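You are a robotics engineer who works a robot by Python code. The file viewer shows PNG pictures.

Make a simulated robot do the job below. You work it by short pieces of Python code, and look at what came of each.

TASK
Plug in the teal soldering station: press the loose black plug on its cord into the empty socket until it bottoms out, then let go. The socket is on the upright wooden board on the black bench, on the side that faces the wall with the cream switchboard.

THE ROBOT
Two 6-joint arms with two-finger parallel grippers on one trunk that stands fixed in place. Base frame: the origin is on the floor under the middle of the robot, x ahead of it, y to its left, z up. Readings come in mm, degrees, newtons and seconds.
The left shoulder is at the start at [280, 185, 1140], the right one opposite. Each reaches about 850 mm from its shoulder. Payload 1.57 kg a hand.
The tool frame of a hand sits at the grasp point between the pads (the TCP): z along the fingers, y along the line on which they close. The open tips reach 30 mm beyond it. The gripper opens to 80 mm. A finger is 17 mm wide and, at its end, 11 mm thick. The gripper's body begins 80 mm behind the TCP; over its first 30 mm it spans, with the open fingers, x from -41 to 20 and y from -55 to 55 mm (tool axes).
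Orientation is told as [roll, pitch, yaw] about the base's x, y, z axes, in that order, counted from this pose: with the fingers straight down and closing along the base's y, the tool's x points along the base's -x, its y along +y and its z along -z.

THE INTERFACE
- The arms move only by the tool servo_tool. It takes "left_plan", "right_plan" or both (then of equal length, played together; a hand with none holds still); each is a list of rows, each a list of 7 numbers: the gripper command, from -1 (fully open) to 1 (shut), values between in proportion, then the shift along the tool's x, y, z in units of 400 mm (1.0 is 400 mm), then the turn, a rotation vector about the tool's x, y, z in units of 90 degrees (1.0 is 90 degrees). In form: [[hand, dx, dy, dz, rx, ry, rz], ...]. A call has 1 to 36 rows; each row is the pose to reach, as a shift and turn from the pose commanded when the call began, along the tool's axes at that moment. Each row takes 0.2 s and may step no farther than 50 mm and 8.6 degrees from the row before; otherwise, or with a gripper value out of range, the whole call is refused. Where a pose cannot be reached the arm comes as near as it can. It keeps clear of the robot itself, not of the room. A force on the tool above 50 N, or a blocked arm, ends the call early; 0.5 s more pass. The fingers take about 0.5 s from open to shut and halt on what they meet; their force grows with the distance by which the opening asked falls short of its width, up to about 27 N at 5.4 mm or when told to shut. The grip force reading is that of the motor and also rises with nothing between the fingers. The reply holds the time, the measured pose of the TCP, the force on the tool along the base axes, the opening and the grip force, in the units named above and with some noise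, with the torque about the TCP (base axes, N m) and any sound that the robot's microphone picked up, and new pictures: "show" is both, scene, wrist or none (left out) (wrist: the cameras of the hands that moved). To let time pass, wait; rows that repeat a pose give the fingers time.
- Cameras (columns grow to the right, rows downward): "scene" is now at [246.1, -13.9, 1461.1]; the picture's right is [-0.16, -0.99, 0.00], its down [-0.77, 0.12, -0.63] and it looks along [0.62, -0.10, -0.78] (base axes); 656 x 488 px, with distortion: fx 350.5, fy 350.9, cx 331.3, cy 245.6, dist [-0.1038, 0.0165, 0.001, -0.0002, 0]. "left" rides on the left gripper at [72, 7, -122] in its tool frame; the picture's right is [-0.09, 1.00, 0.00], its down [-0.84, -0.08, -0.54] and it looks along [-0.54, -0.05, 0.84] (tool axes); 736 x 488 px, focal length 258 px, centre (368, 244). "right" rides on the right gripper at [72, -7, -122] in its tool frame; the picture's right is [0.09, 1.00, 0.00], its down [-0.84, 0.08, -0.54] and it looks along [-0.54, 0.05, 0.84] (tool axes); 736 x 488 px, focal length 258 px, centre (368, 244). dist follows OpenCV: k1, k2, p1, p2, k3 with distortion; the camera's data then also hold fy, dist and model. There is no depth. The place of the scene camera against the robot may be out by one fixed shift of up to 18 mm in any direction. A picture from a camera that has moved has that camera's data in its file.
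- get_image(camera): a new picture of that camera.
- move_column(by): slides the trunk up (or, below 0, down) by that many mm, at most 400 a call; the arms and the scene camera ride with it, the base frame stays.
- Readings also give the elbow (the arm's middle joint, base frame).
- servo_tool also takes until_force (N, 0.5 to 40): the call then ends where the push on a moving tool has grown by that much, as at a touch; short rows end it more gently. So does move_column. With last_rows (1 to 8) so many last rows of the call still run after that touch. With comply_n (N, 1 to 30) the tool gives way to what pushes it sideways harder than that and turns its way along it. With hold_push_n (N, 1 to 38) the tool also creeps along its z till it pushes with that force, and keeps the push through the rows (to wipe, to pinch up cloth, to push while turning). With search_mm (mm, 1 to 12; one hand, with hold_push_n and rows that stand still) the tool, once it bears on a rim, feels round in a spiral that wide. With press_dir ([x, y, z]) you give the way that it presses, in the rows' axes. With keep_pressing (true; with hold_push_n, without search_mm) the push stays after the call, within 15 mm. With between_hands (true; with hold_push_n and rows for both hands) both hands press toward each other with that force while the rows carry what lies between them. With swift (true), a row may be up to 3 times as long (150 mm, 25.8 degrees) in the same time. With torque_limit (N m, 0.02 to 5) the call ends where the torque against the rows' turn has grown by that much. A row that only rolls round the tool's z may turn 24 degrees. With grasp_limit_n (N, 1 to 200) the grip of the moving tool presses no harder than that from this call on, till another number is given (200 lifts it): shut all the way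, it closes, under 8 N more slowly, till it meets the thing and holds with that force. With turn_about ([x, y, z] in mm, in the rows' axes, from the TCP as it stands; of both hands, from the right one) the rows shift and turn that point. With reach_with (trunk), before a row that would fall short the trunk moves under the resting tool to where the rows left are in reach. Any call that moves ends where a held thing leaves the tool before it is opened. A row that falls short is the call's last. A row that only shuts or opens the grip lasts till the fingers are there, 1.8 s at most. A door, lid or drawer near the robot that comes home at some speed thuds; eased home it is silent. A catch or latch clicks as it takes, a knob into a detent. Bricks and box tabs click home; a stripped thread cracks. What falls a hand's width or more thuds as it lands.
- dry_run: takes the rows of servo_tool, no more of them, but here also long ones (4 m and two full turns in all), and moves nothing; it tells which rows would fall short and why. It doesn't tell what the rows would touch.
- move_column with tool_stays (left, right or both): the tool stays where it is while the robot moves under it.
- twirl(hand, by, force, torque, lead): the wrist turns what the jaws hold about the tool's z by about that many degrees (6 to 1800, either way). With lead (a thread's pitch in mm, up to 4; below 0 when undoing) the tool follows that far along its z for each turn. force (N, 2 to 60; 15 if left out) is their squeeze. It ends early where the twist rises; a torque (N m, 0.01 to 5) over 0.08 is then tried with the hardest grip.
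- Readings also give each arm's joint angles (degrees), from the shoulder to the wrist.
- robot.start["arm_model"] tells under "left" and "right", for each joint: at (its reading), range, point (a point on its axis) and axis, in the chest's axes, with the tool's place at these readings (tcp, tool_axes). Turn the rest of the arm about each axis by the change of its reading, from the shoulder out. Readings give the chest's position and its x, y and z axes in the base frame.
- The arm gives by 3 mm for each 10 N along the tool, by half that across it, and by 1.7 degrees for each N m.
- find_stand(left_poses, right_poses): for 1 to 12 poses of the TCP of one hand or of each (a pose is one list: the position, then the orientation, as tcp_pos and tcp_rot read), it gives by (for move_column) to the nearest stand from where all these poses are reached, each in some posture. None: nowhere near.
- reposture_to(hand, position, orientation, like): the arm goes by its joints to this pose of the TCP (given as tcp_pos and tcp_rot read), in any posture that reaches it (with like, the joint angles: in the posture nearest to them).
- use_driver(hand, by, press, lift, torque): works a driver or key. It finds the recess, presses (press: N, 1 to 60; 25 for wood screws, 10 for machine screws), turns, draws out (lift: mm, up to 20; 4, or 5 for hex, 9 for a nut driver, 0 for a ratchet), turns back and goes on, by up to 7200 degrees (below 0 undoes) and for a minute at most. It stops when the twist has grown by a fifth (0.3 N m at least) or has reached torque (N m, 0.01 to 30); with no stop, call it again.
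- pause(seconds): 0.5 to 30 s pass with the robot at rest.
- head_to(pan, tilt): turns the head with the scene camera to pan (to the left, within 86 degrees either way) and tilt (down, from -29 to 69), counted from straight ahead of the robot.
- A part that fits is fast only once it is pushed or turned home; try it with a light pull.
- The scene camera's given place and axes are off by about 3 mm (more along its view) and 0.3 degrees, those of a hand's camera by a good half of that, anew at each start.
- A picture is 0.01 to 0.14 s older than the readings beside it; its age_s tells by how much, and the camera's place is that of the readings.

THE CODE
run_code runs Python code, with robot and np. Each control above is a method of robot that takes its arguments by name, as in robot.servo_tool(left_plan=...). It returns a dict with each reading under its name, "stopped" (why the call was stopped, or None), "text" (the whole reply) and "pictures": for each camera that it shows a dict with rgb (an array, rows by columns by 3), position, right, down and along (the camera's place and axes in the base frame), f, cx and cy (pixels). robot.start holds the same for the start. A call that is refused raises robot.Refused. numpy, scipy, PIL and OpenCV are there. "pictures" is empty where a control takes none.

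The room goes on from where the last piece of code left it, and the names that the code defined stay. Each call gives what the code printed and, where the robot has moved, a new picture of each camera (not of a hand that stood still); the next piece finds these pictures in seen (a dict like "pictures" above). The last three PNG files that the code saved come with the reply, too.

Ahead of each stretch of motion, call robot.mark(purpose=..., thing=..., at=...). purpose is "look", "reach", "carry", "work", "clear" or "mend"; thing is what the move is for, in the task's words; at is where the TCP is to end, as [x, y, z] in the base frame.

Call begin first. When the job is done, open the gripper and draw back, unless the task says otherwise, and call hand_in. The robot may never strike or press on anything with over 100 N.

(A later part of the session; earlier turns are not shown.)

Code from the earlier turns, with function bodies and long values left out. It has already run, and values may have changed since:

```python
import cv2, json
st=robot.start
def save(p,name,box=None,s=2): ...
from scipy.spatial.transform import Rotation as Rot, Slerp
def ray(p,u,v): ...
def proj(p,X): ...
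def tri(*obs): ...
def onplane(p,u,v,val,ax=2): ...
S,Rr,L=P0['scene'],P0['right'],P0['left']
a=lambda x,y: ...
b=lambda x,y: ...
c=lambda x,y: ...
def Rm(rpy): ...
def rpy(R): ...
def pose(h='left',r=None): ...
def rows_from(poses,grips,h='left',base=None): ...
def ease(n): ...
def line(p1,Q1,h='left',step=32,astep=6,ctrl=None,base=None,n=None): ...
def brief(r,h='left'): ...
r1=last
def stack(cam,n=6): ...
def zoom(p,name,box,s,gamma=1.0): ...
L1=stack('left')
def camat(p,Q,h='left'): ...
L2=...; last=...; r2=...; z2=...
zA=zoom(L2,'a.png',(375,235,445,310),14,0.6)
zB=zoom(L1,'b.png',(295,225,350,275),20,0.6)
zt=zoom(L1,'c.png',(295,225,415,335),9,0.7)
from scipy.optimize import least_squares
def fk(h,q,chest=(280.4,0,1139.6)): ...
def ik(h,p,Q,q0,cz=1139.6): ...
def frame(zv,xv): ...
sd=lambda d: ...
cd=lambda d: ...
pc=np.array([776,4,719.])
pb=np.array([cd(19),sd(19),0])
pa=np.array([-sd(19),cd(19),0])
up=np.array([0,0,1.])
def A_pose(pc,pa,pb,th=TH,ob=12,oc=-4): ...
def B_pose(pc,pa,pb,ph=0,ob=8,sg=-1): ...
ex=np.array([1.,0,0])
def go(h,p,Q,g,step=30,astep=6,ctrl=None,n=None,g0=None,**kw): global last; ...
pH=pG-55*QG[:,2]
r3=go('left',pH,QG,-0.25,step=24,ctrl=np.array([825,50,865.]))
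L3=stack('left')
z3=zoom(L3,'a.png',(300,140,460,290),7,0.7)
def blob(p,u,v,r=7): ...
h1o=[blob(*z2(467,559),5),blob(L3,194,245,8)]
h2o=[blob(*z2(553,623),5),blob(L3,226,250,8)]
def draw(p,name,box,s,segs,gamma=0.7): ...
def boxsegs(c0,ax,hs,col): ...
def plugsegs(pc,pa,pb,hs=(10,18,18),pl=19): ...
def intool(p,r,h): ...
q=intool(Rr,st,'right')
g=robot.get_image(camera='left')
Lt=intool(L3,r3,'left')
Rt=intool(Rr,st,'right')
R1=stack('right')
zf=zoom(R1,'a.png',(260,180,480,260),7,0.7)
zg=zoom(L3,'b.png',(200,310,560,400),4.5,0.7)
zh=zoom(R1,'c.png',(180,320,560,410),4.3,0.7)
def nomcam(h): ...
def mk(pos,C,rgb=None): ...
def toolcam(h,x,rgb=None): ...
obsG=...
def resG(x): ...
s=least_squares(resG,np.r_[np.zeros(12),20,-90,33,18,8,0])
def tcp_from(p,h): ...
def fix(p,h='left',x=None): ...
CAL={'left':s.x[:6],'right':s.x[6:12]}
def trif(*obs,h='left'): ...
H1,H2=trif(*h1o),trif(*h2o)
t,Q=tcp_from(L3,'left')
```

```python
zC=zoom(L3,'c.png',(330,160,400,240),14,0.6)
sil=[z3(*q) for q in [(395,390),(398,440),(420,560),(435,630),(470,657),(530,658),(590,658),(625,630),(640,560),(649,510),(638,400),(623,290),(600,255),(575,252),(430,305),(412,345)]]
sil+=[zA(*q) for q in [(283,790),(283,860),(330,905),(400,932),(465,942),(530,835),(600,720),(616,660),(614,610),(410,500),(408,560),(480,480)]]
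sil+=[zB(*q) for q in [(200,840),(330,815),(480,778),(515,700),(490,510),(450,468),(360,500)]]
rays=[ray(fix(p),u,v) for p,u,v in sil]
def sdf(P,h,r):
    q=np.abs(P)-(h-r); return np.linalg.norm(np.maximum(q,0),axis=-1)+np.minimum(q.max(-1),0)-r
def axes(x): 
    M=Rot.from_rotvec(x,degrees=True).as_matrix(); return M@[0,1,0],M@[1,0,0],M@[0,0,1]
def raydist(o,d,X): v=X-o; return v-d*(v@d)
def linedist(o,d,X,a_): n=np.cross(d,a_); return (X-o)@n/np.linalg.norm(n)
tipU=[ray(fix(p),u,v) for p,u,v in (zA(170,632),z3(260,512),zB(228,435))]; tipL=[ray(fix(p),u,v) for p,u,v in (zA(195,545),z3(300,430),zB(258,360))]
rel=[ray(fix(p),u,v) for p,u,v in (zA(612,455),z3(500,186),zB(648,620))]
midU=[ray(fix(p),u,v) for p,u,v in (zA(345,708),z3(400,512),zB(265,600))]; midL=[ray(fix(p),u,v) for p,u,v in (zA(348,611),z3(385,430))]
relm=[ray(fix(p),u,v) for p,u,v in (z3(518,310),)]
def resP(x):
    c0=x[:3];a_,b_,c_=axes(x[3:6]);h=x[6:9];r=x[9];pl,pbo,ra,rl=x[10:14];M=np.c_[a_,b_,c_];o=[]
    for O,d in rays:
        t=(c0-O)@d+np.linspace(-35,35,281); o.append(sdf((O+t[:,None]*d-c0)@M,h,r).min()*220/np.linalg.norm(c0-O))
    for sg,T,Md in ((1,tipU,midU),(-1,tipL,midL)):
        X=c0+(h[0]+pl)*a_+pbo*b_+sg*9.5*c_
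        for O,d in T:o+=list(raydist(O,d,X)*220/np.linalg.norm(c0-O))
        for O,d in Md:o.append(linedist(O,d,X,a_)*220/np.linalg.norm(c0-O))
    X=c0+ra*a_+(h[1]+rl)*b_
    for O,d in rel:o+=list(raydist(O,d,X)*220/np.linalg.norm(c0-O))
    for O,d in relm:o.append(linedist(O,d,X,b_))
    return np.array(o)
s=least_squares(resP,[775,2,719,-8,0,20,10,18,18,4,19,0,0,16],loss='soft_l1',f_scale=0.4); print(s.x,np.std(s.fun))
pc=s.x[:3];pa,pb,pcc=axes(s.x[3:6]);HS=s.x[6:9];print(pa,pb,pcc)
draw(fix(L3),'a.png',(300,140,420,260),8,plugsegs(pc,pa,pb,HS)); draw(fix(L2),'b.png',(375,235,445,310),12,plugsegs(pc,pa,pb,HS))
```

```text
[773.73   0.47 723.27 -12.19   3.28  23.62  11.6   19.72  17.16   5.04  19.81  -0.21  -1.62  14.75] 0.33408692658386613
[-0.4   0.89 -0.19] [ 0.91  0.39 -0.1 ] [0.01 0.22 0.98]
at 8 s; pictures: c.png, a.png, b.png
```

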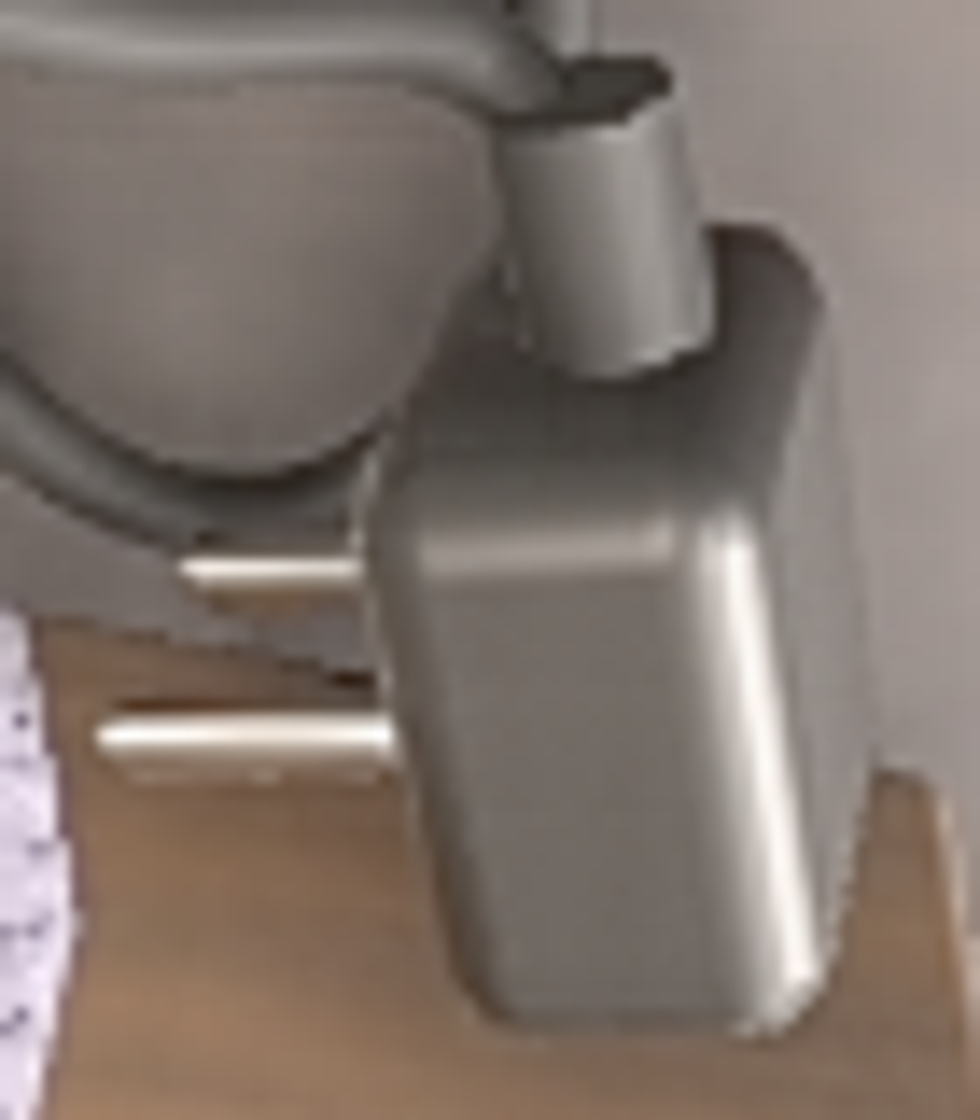

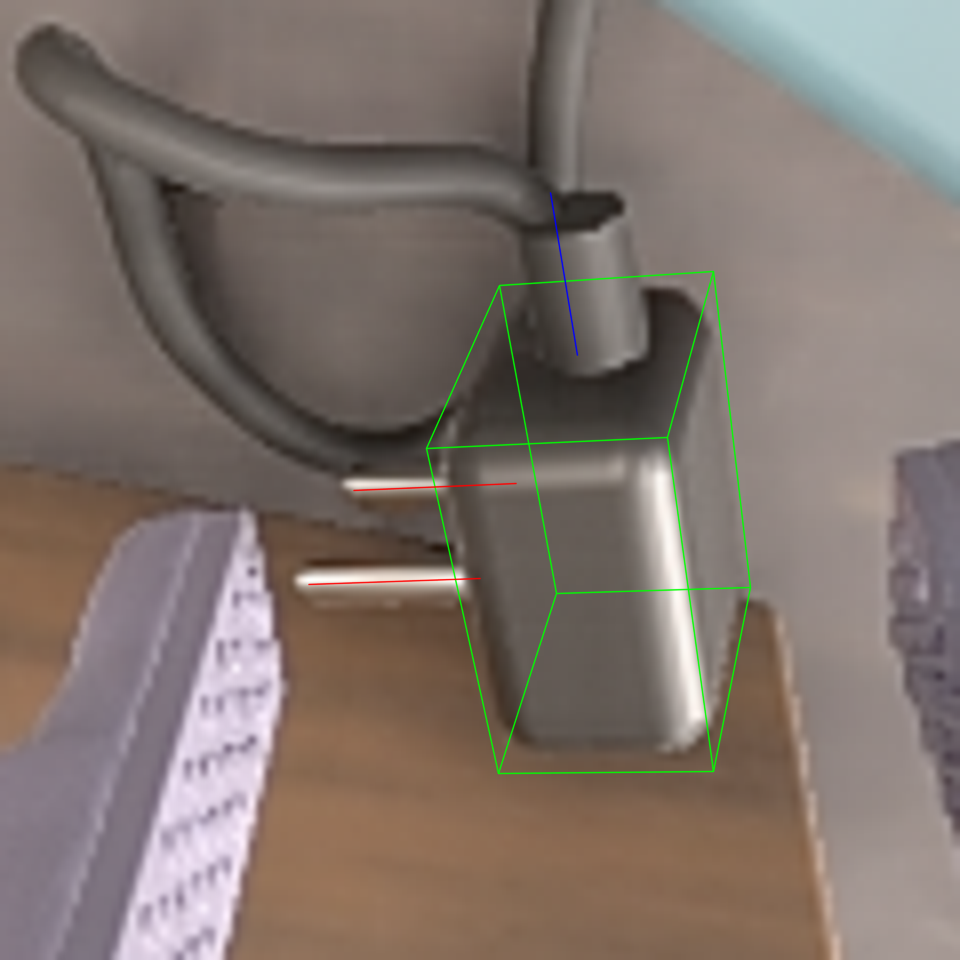

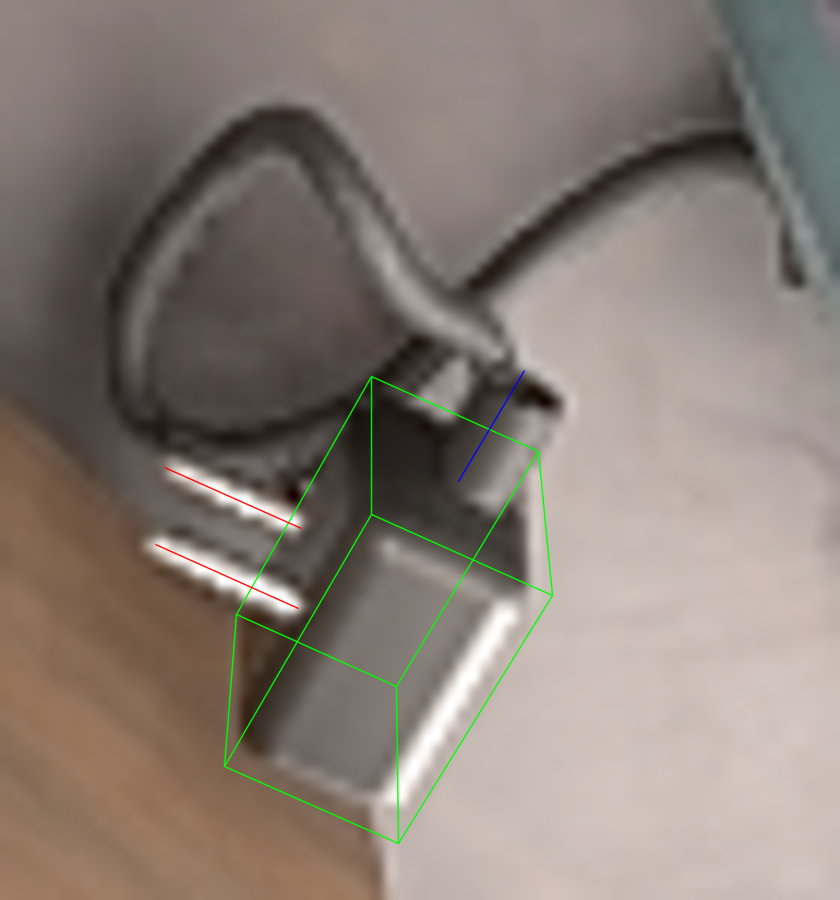

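```python
def pose(h='left',r=None):
    if r is not None: return np.array(r[h+'_tcp_pos'],float),Rm(r[h+'_tcp_rot'])
    return tcp_from(robot.get_image(camera=h)['pictures'][h],h)
pG,QG=A_pose(pc,pa,pb,ob=11,oc=-3); print(pG,rpy(QG),ik('left',pG,QG,last['left_joint angles']))
pl=line(pG,QG,'left',ctrl=pG-35*QG[:,2],n=6)
Mp=np.c_[pa,pb,pcc]
for p,Q in pl: print((p+30*Q[:,2]-pc)@Mp,'motor',min((p+Q@[-41,y,-80])[0] for y in (-20,20)))
rows=rows_from(pl,[-0.1]*len(pl))
d=robot.dry_run(left_plan=rows)['text']; print(d)
if 'every row' in d:
    robot.mark(purpose='reach',thing='loose black plug',at=[float(v) for v in pG])
    last=robot.servo_tool(left_plan=rows,until_force=6); brief(last)
    L4=stack('left'); print(tcp_from(L4,'left')[0])
    draw(fix(L4),'a.png',(290,130,470,290),6,plugsegs(pc,pa,pb,HS))
```

```text
[789.82  12.92 747.29] [  11.7   -17.4  -159.27] (array([ -10.82,   84.8 ,    0.  ,   49.14,   22.88,   56.99, -161.08]), np.float64(0.0))
[-6.57 22.61 42.  ] motor 775.1520573325763
[-3.3  20.9  35.61] motor 772.3153990854757
[-0.62 18.38 25.96] motor 768.8746340211226
[ 0.58 15.39 14.32] motor 765.4895265268542
[ 0.47 12.62  3.41] motor 762.7801583575837
[-0. 11. -3.] motor 761.3365473518211
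every row is in reach
stopped: None t 10.3
  tcp_pos [788.4, 13.4, 747.8]
  tcp_rot [11.6, -17.0, -159.5]
  contact_force [0.5, 0.6, 0.2]
  wrist_torque [0.0, -0.02, 0.0]
  width 43.8
  grasp_force 0.1
  joint angles [-10.9, 84.1, 0.0, 50.5, 22.9, 55.9, -161.5]
  chest [280.4, 0.0, 1139.6]
[787.65  14.73 746.11]
at 10 s; pictures: scene, left, a.png
```

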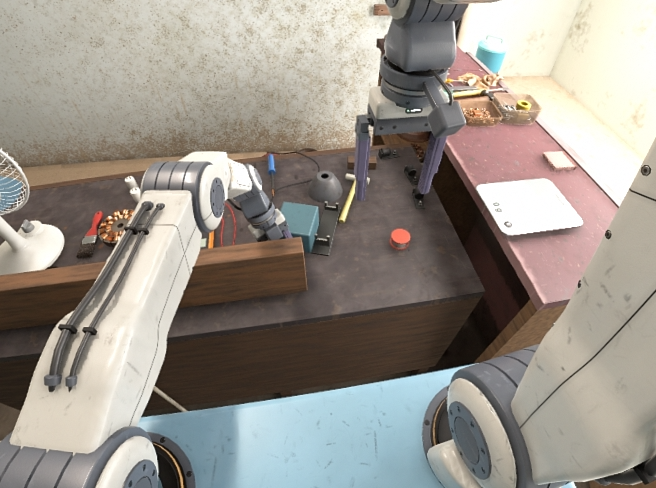

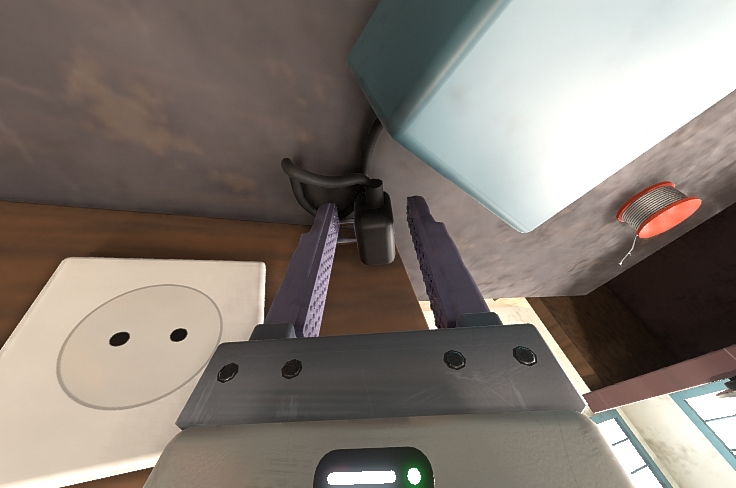

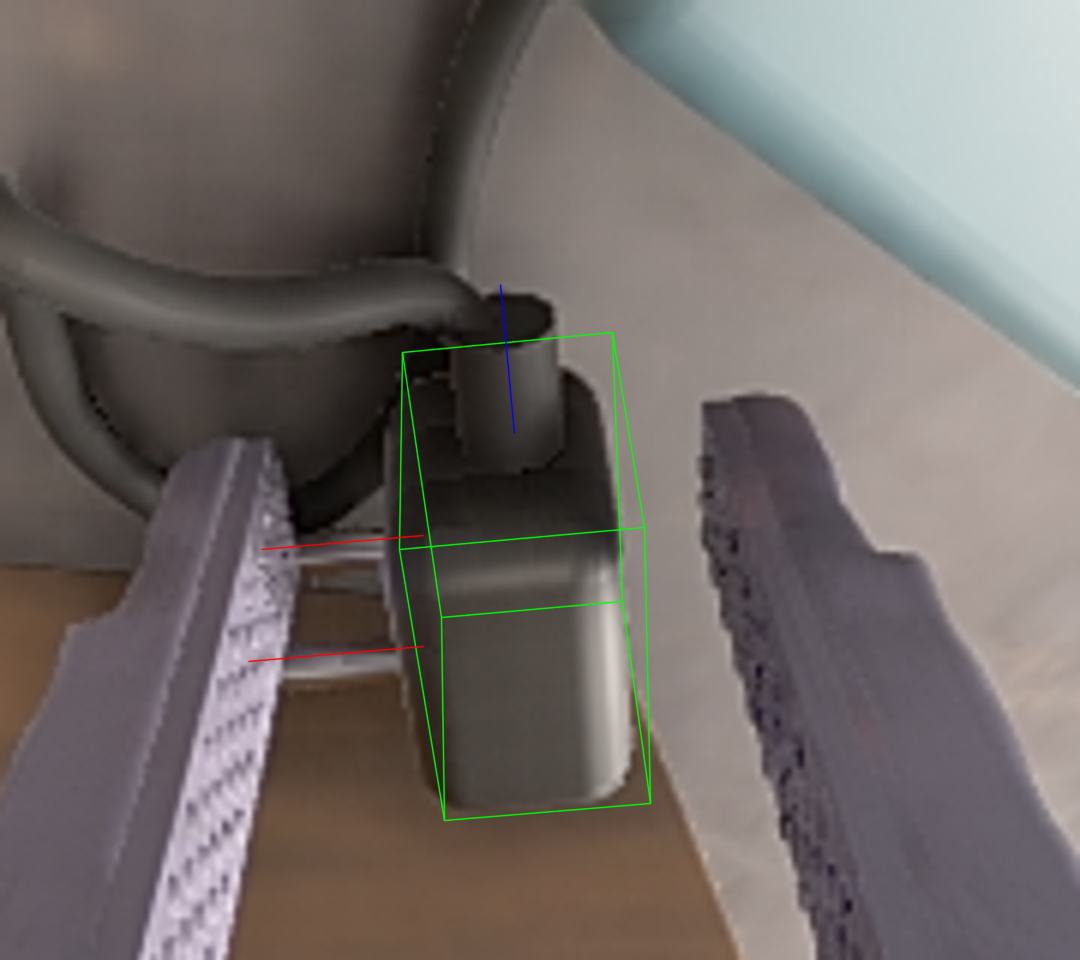

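```python
h1o.append(blob(L4,119,339,16)); h2o.append(blob(L4,179,335,15))
H1,H2=trif(*h1o),trif(*h2o); print(H1,H2,H1[0]-H2[0])
last=robot.servo_tool(left_plan=[[1,0,0,0,0,0,0]]); brief(last)
L5=stack('left'); print(tcp_from(L5,'left')[0])
draw(fix(L5),'a.png',(290,130,470,290),6,plugsegs(pc,pa,pb,HS),0.55)
```

```text
(array([758.42, 119.41, 782.27]), array([0.34, 1.24, 2.27])) (array([758.42, 100.52, 782.25]), array([0.41, 1.32, 2.27])) [-0.   18.88  0.03]
stopped: None t 11.2
  tcp_pos [788.3, 13.0, 747.6]
  tcp_rot [11.8, -16.9, -159.4]
  contact_force [-0.4, -0.5, -0.2]
  wrist_torque [-0.03, 0.0, -0.02]
  width 23.1
  grasp_force 27.1
  joint angles [-10.9, 84.2, 0.0, 50.4, 23.0, 55.9, -161.5]
  chest [280.4, 0.0, 1139.6]
[787.6   14.37 745.88]
at 11 s; pictures: scene, left, a.png
```

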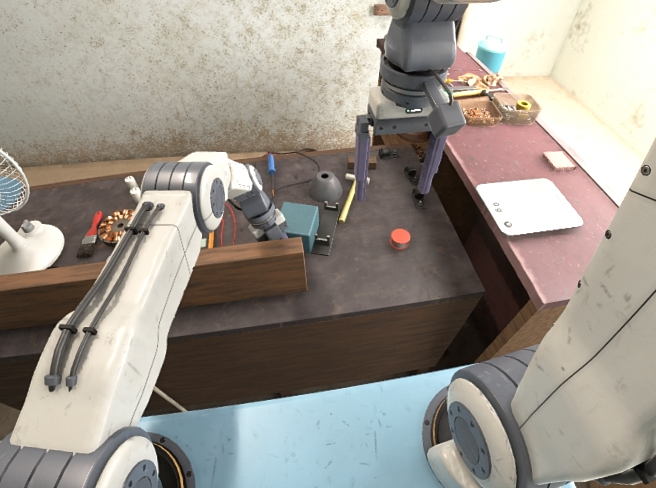

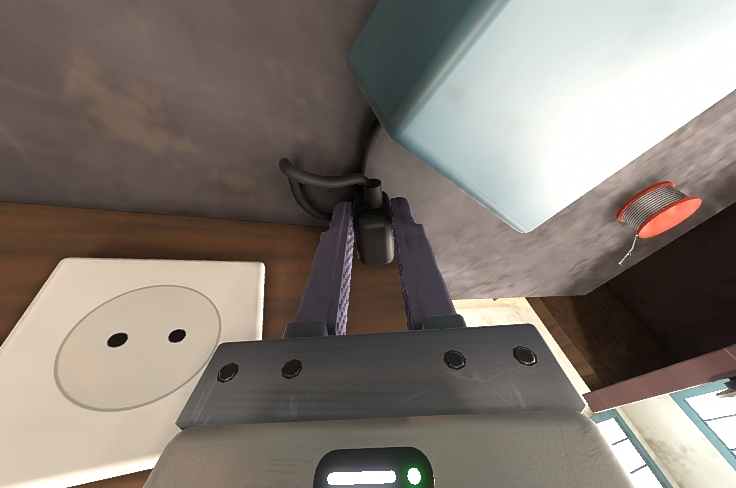

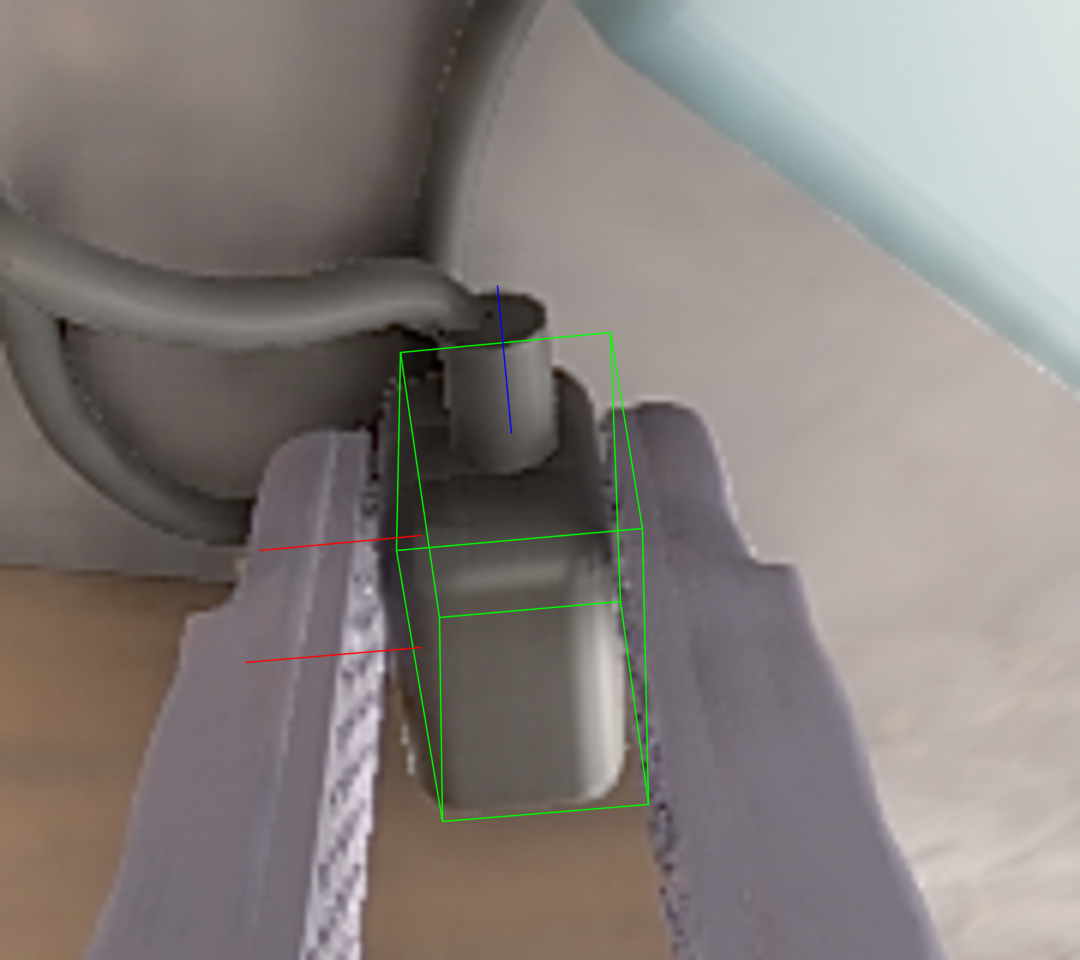

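```python
tA,QA=pose('left')
inA_c=QA.T@(pc-tA); inA_c[1]=0
inA_b=QA.T@pb; print(inA_c,inA_b,QA.T@pa); inA_b[1]=0; inA_b/=np.linalg.norm(inA_b); inA_a=np.array([0,np.sign((QA.T@pa)[1]),0])
def hand_for(pcw,aw,bw,ic,ia,ib):
    Q=np.c_[aw,bw,np.cross(aw,bw)]@np.c_[ia,ib,np.cross(ia,ib)].T
    return np.array(pcw,float)-Q@ic,Q
import itertools
def grid(xr,yr,zr,n=4): return np.array(list(itertools.product(*[np.linspace(*r,n) for r in (xr,yr,zr)])))
def handpts(w):
    return np.vstack([grid((-9,9),(w/2,w/2+14),(-80,30)),grid((-9,9),(-w/2-14,-w/2),(-80,30)),grid((-22,22),(-45,45),(-125,-80)),grid((-41,-20),(-20,20),(-125,-80)),grid((-40,40),(-40,40),(-260,-125)),grid((55,100),(-25,25),(-155,-105))])
stx=np.array([cd(-19.5),sd(-19.5),0]); sty=np.cross(up,stx); stc=np.array([842.5,-4.5,739])+50*stx
def clear(P):
    return dict(board=sdf(P-[730,460,778],np.array([22,490,80]),0).min(),plate=sdf(P-[754,110,782],np.array([5,41,41]),0).min(),station=sdf((P-stc)@np.c_[stx,sty,up],np.array([52,48,41]),0).min(),bench=P[:,2].min()-700)
be=45; Hc=np.array([825,72,820.]); hb=np.array([0,sd(be),-cd(be)])
pA,QAh=hand_for(Hc,-ex,hb,inA_c,inA_a,inA_b); print(pA,rpy(QAh))
pB,QB=B_pose(Hc,-ex,hb,ob=-42,sg=1); print(pB,rpy(QB))
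n=20
plA=line(pA,QAh,'left',ctrl=tA+np.array([22,18,70.]),n=n)
rv=Rot.from_matrix(QA.T@QAh).as_rotvec()
plA=[(p,QA@Rot.from_rotvec(rv*s**1.4).as_matrix()) for (p,_),s in zip(plA,ease(n))]
plB=line(pB,QB,'right',ctrl=np.array([800,-110,1030.]),n=n)
for (p,Q),(p2,Q2) in list(zip(plA,plB))[::2]+[(plA[-1],plB[-1])]:
    PA=handpts(23)@Q.T+p; PB=handpts(60)@Q2.T+p2
    PP=(np.vstack([grid((-11,11),(-19,19),(-17,17)),grid((11,31),(-2,2),(-11,11))])@np.array([inA_a,inA_b,np.cross(inA_b,inA_a)])+inA_c)@Q.T+p
    print(np.array(list(clear(PA).values())),np.array(list(clear(PP).values())),np.array(list(clear(PB).values())),np.linalg.norm(PA[:,None]-PB,axis=2).min().round())
rowsA=rows_from(plA,[1]*n,'left'); rowsB=rows_from(plB,[-0.4]*n,'right')
pB2,_=B_pose(Hc,-ex,hb,ob=14,sg=1)
print(robot.dry_run(left_plan=rowsA+[rowsA[-1]],right_plan=rowsB+rows_from([(pB2,QB)],[-0.4],'right'))['text'])
```

```text
[-10.49   0.    27.94] [ 0.98 -0.01 -0.2 ] [-0.01 -1.   -0.  ]
[825.   101.1  826.62] [  0.   -56.61 -90.  ]
[825.    21.09 870.91] [45.  0.  0.]
[ 7.38  7.32 30.11 12.64] [-0.5  36.81 43.18  4.68] [286.52 369.55 403.81 412.69] 281.0
[10.68 11.41 28.97 21.28] [ 2.11 33.74 41.38 13.43] [263.84 345.64 377.72 394.92] 258.0
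[15.79 21.33 26.01 33.19] [ 5.93 31.7  39.01 25.56] [233.2  312.03 341.08 368.06] 229.0
[19.65 29.39 25.14 46.55] [10.93 29.17 36.55 39.22] [200.51 273.33 297.61 334.17] 197.0
[22.87 27.61 22.27 59.92] [16.19 26.27 34.32 52.86] [165.04 233.32 243.81 295.46] 165.0
[26.78 27.79 19.92 72.27] [19.79 23.81 32.54 65.36] [118.93 192.81 188.33 254.39] 134.0
[31.55 30.81 21.61 82.93] [24.56 23.15 31.28 75.97] [ 76.3  152.8  137.32 213.69] 103.0
[35.13 32.43 26.12 91.5 ] [30.28 25.24 31.29 84.27] [ 53.32 117.65  96.68 176.33] 83.0
[32.   35.63 35.37 97.75] [36.1  29.74 34.51 90.15] [ 58.56  91.95  65.99 145.48] 74.0
[ 29.14  39.31  43.56 101.59] [40.65 33.78 37.68 93.65] [ 63.04  77.81  45.61 124.42] 55.0
[ 28.    40.5   46.   100.92] [42.   35.   38.85 94.54] [ 64.    74.66  40.19 118.59] 50.0
every row is in reach
at 11 s; pictures: scene
```

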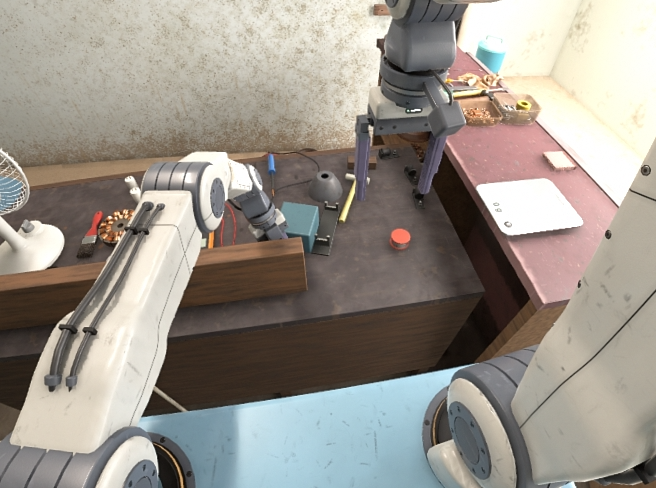

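```python
robot.mark(purpose='carry',thing='loose black plug',at=[float(v) for v in pA])
last=robot.servo_tool(left_plan=rowsA,right_plan=rowsB); brief(last); brief(last,'right')
import time; time.sleep(0.5)
L6=stack('left'); R6=stack('right')
tA,QA=tcp_from(L6,'left'); tB,QBm=tcp_from(R6,'right'); print(tA,rpy(QA),tB,rpy(QBm))
wc,wa,wb=tA+QA@inA_c,QA@inA_a,QA@inA_b
def fingersegs(t,Q,w):
    o=[]
    for s_ in (-1,1): o+=boxsegs(t+Q@[0,s_*(w/2+5.5),10],Q.T,(8.5,5.5,20),(0,255,255))
    return o
draw(fix(L6),'a.png',(270,140,490,350),5,plugsegs(wc,wa,wb,HS)+fingersegs(tB,QBm,56),0.6)
draw(fix(R6,'right'),'b.png',(260,90,480,300),5,plugsegs(wc,wa,wb,HS)+fingersegs(tA,QA,23),0.6)
```

```text
stopped: None t 15.9
  tcp_pos [827.4, 98.8, 828.2]
  tcp_rot [-0.3, -56.4, -89.6]
  contact_force [0.3, -1.9, -2.3]
  wrist_torque [-0.05, -0.04, 0.02]
  width 23.1
  grasp_force 26.6
  joint angles [10.5, 84.1, 0.0, 52.3, 59.0, 73.0, -134.5]
  chest [280.5, 0.0, 1139.5]
stopped: None t 15.9
  tcp_pos [824.0, 20.2, 868.9]
  tcp_rot [44.8, -0.2, 0.0]
  contact_force [1.1, 0.2, 0.2]
  wrist_torque [0.01, -0.01, -0.04]
  width 56.1
  grasp_force 0.0
  joint angles [-4.9, 70.2, 0.0, 66.8, 58.1, 55.8, -35.1]
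  chest [280.5, 0.0, 1139.5]
[827.97 100.05 825.85] [ -0.15 -56.48 -90.04] [824.86  20.16 868.38] [44.78 -0.19  0.2 ]
at 16 s; pictures: scene, right, left, a.png, b.png
```

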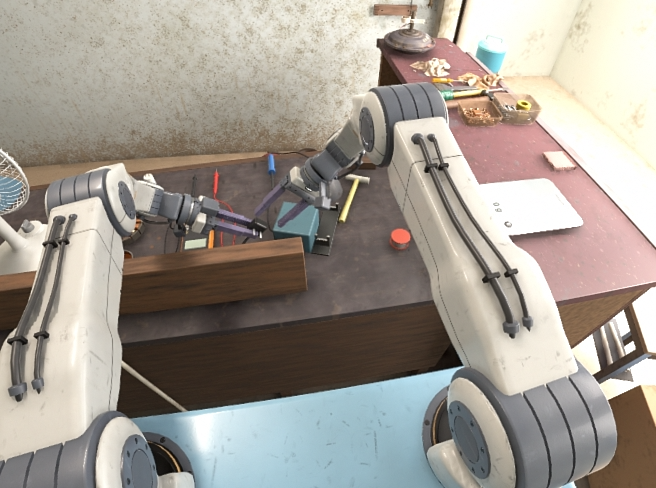

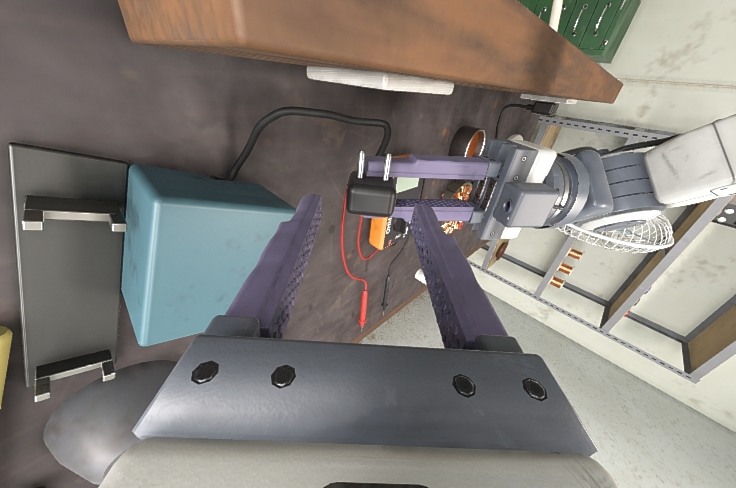

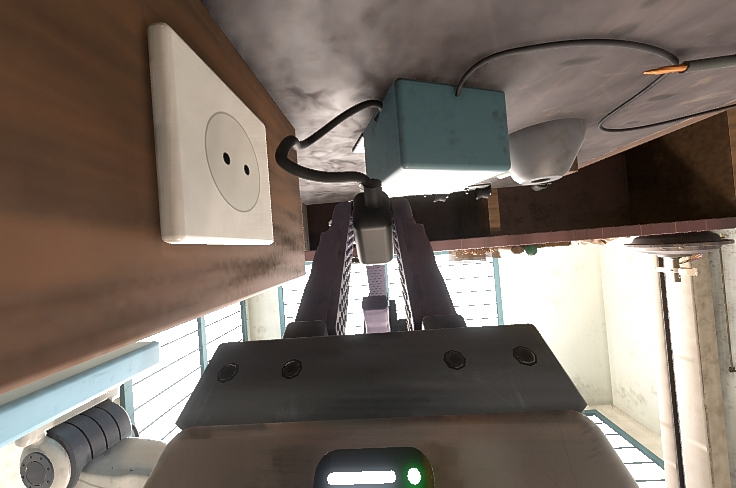

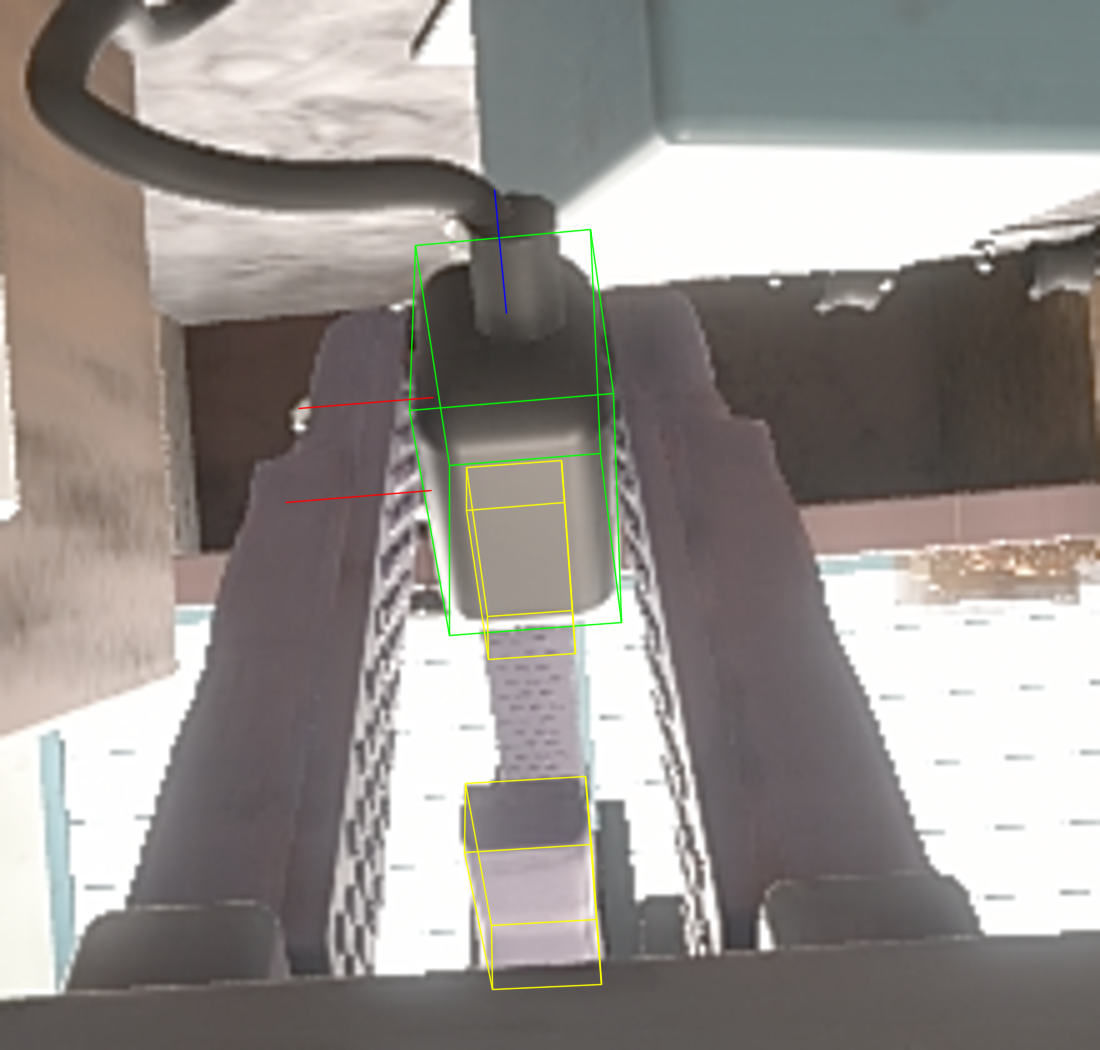

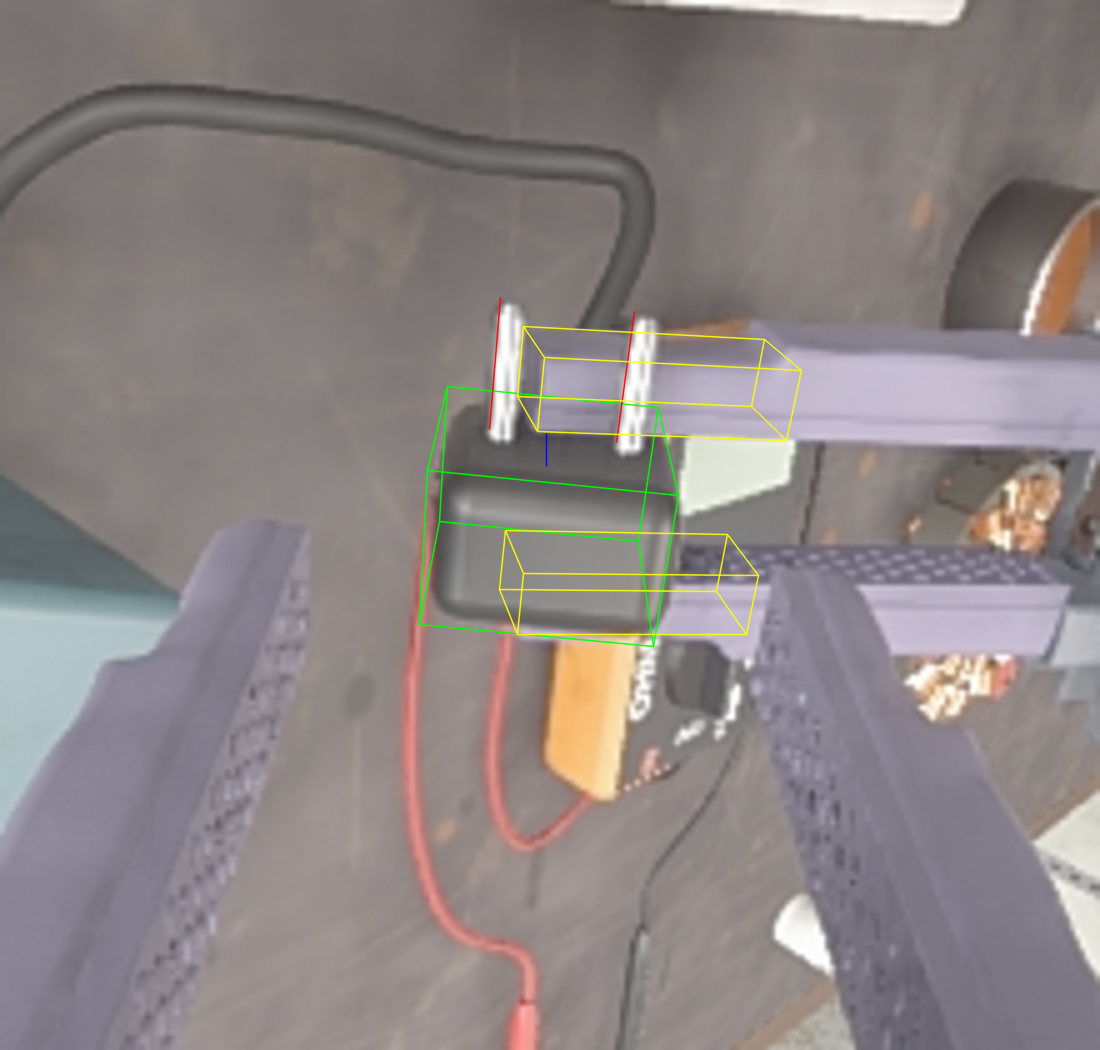

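```python
wcc=np.cross(wb,wa)
wc2=wc+1.3*wcc+0.6*ex
pB,QB=B_pose(wc2,wa,wb,ob=13,sg=1); print(pB,rpy(QB))
robot.mark(purpose='reach',thing='loose black plug',at=[float(v) for v in pB])
go('right',pB,QB,-0.3,ctrl=pB-35*QB[:,2],n=6,until_force=5)
time.sleep(0.3)
L7=stack('left'); R7=stack('right')
tA,QA=tcp_from(L7,'left'); tB,QBm=tcp_from(R7,'right'); print(tA,rpy(QA),tB,rpy(QBm))
wc,wa,wb=tA+QA@inA_c,QA@inA_a,QA@inA_b
print('plug in B',QBm.T@(wc-tB))
draw(fix(L7),'a.png',(270,140,490,350),5,plugsegs(wc,wa,wb,HS)+fingersegs(tB,QBm,52),0.6)
draw(fix(R7,'right'),'b.png',(260,110,480,320),5,plugsegs(wc,wa,wb,HS),0.6)
```

```text
[828.46  59.83 832.09] [45.13  0.08 -0.17]
stopped: None t 18.5
  tcp_pos [830.2, 59.7, 834.9]
  tcp_rot [45.4, 0.3, -0.4]
  contact_force [-1.0, -1.4, 0.5]
  wrist_torque [0.01, 0.0, 0.04]
  width 51.6
  grasp_force 0.1
  joint angles [-8.8, 77.3, 0.0, 58.5, 59.7, 54.6, -31.8]
  chest [280.5, 0.0, 1139.5]
[828.48 100.02 825.75] [ -0.35 -56.51 -89.67] [829.53  61.22 835.92] [45.39  0.24 -0.3 ]
plug in B [ 1.03 -5.17 18.74]
at 18 s; pictures: scene, right, a.png, b.png
```

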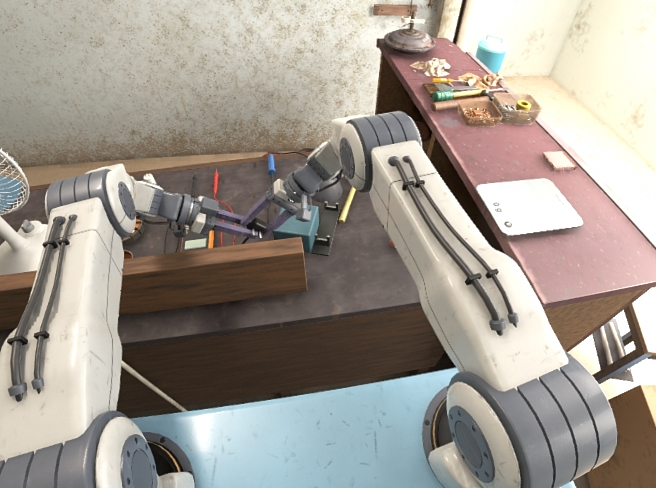

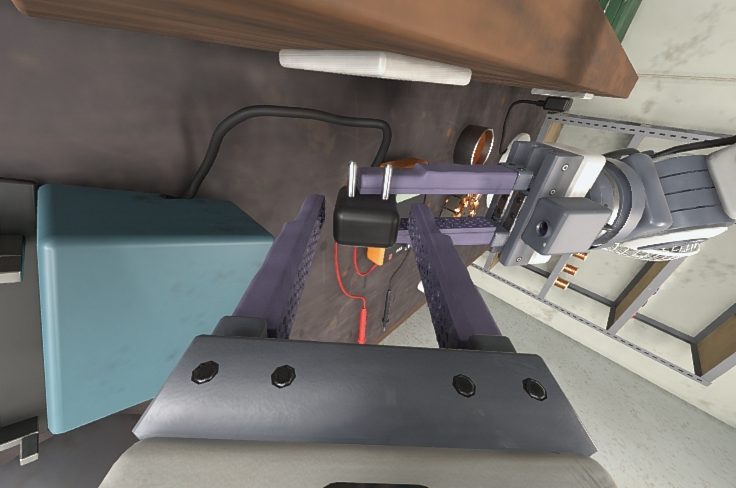

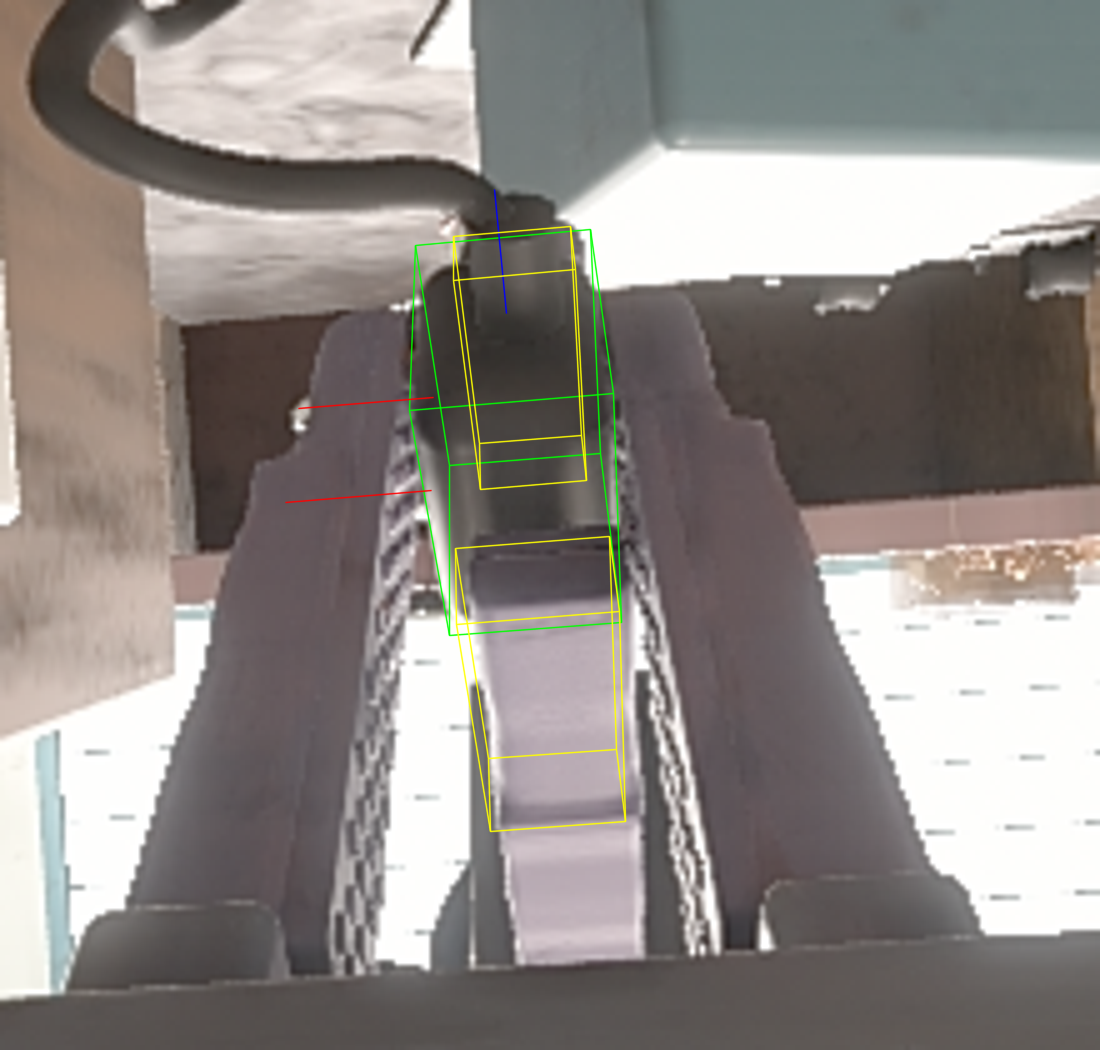

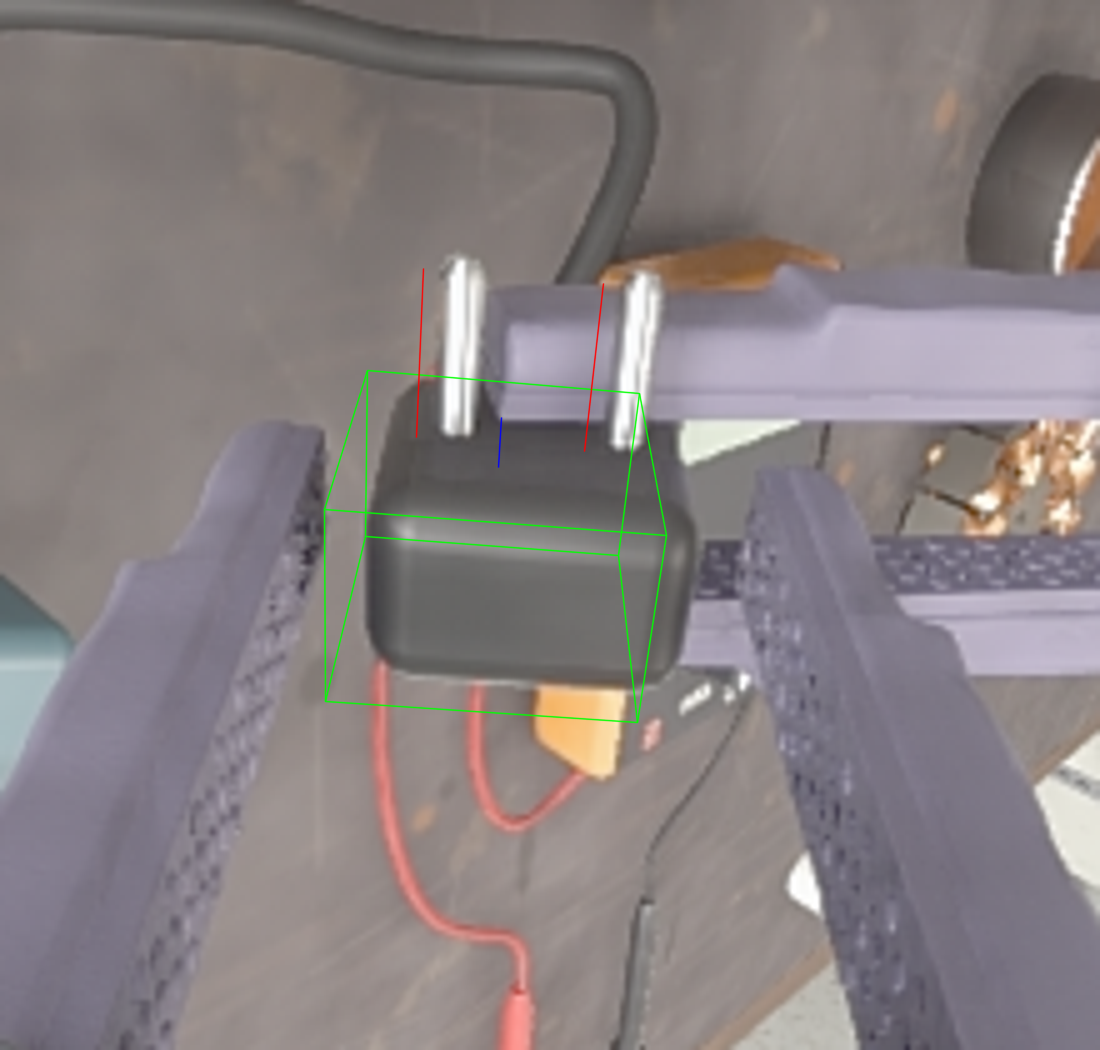

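```python
RT=toolcam('right',CAL['right']); LT=toolcam('left',CAL['left'])
zz=lambda x,y:(260+x/5-.5,110+y/5-.5)
for zt_ in (15,17,19): print(zt_,[onplane(RT,*zz(*q),zt_) for q in [(463,257),(645,272),(457,430),(626,443)]])
last=robot.servo_tool(right_plan=[[1,0,0,0,0,0,0]]); brief(last,'right'); brief(last)
R8=stack('right'); L8=stack('left')
zoom(R8,'a.png',(290,140,460,280),7,0.6); zoom(L8,'b.png',(270,140,490,350),5,0.6)
```

```text
15 [array([ 34.04, -10.55,  15.  ]), array([34.25,  8.04, 15.  ]), array([ 15.37, -10.11,  15.  ]), array([15.57,  8.48, 15.  ])]
17 [array([ 33.5 , -10.62,  17.  ]), array([33.71,  8.25, 17.  ]), array([ 14.55, -10.17,  17.  ]), array([14.75,  8.69, 17.  ])]
19 [array([ 32.95, -10.69,  19.  ]), array([33.16,  8.46, 19.  ]), array([ 13.72, -10.23,  19.  ]), array([13.92,  8.91, 19.  ])]
stopped: None t 19.0
  tcp_pos [830.0, 59.7, 834.6]
  tcp_rot [45.3, 0.3, -0.5]
  contact_force [1.0, -2.3, -0.9]
  wrist_torque [-0.04, 0.0, -0.04]
  width 35.1
  grasp_force 26.5
  joint angles [-8.8, 77.3, 0.0, 58.6, 59.7, 54.4, -31.9]
  chest [280.5, 0.0, 1139.6]
stopped: None t 19.0
  tcp_pos [828.5, 100.6, 827.3]
  tcp_rot [-0.4, -56.6, -89.6]
  contact_force [-0.3, 0.3, -0.1]
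  wrist_torque [-0.11, -0.05, 0.04]
  width 23.1
  grasp_force 26.9
  joint angles [10.6, 84.3, 0.0, 52.0, 59.0, 73.2, -134.5]
  chest [280.5, 0.0, 1139.6]
at 19 s; pictures: scene, right, a.png, b.png
```

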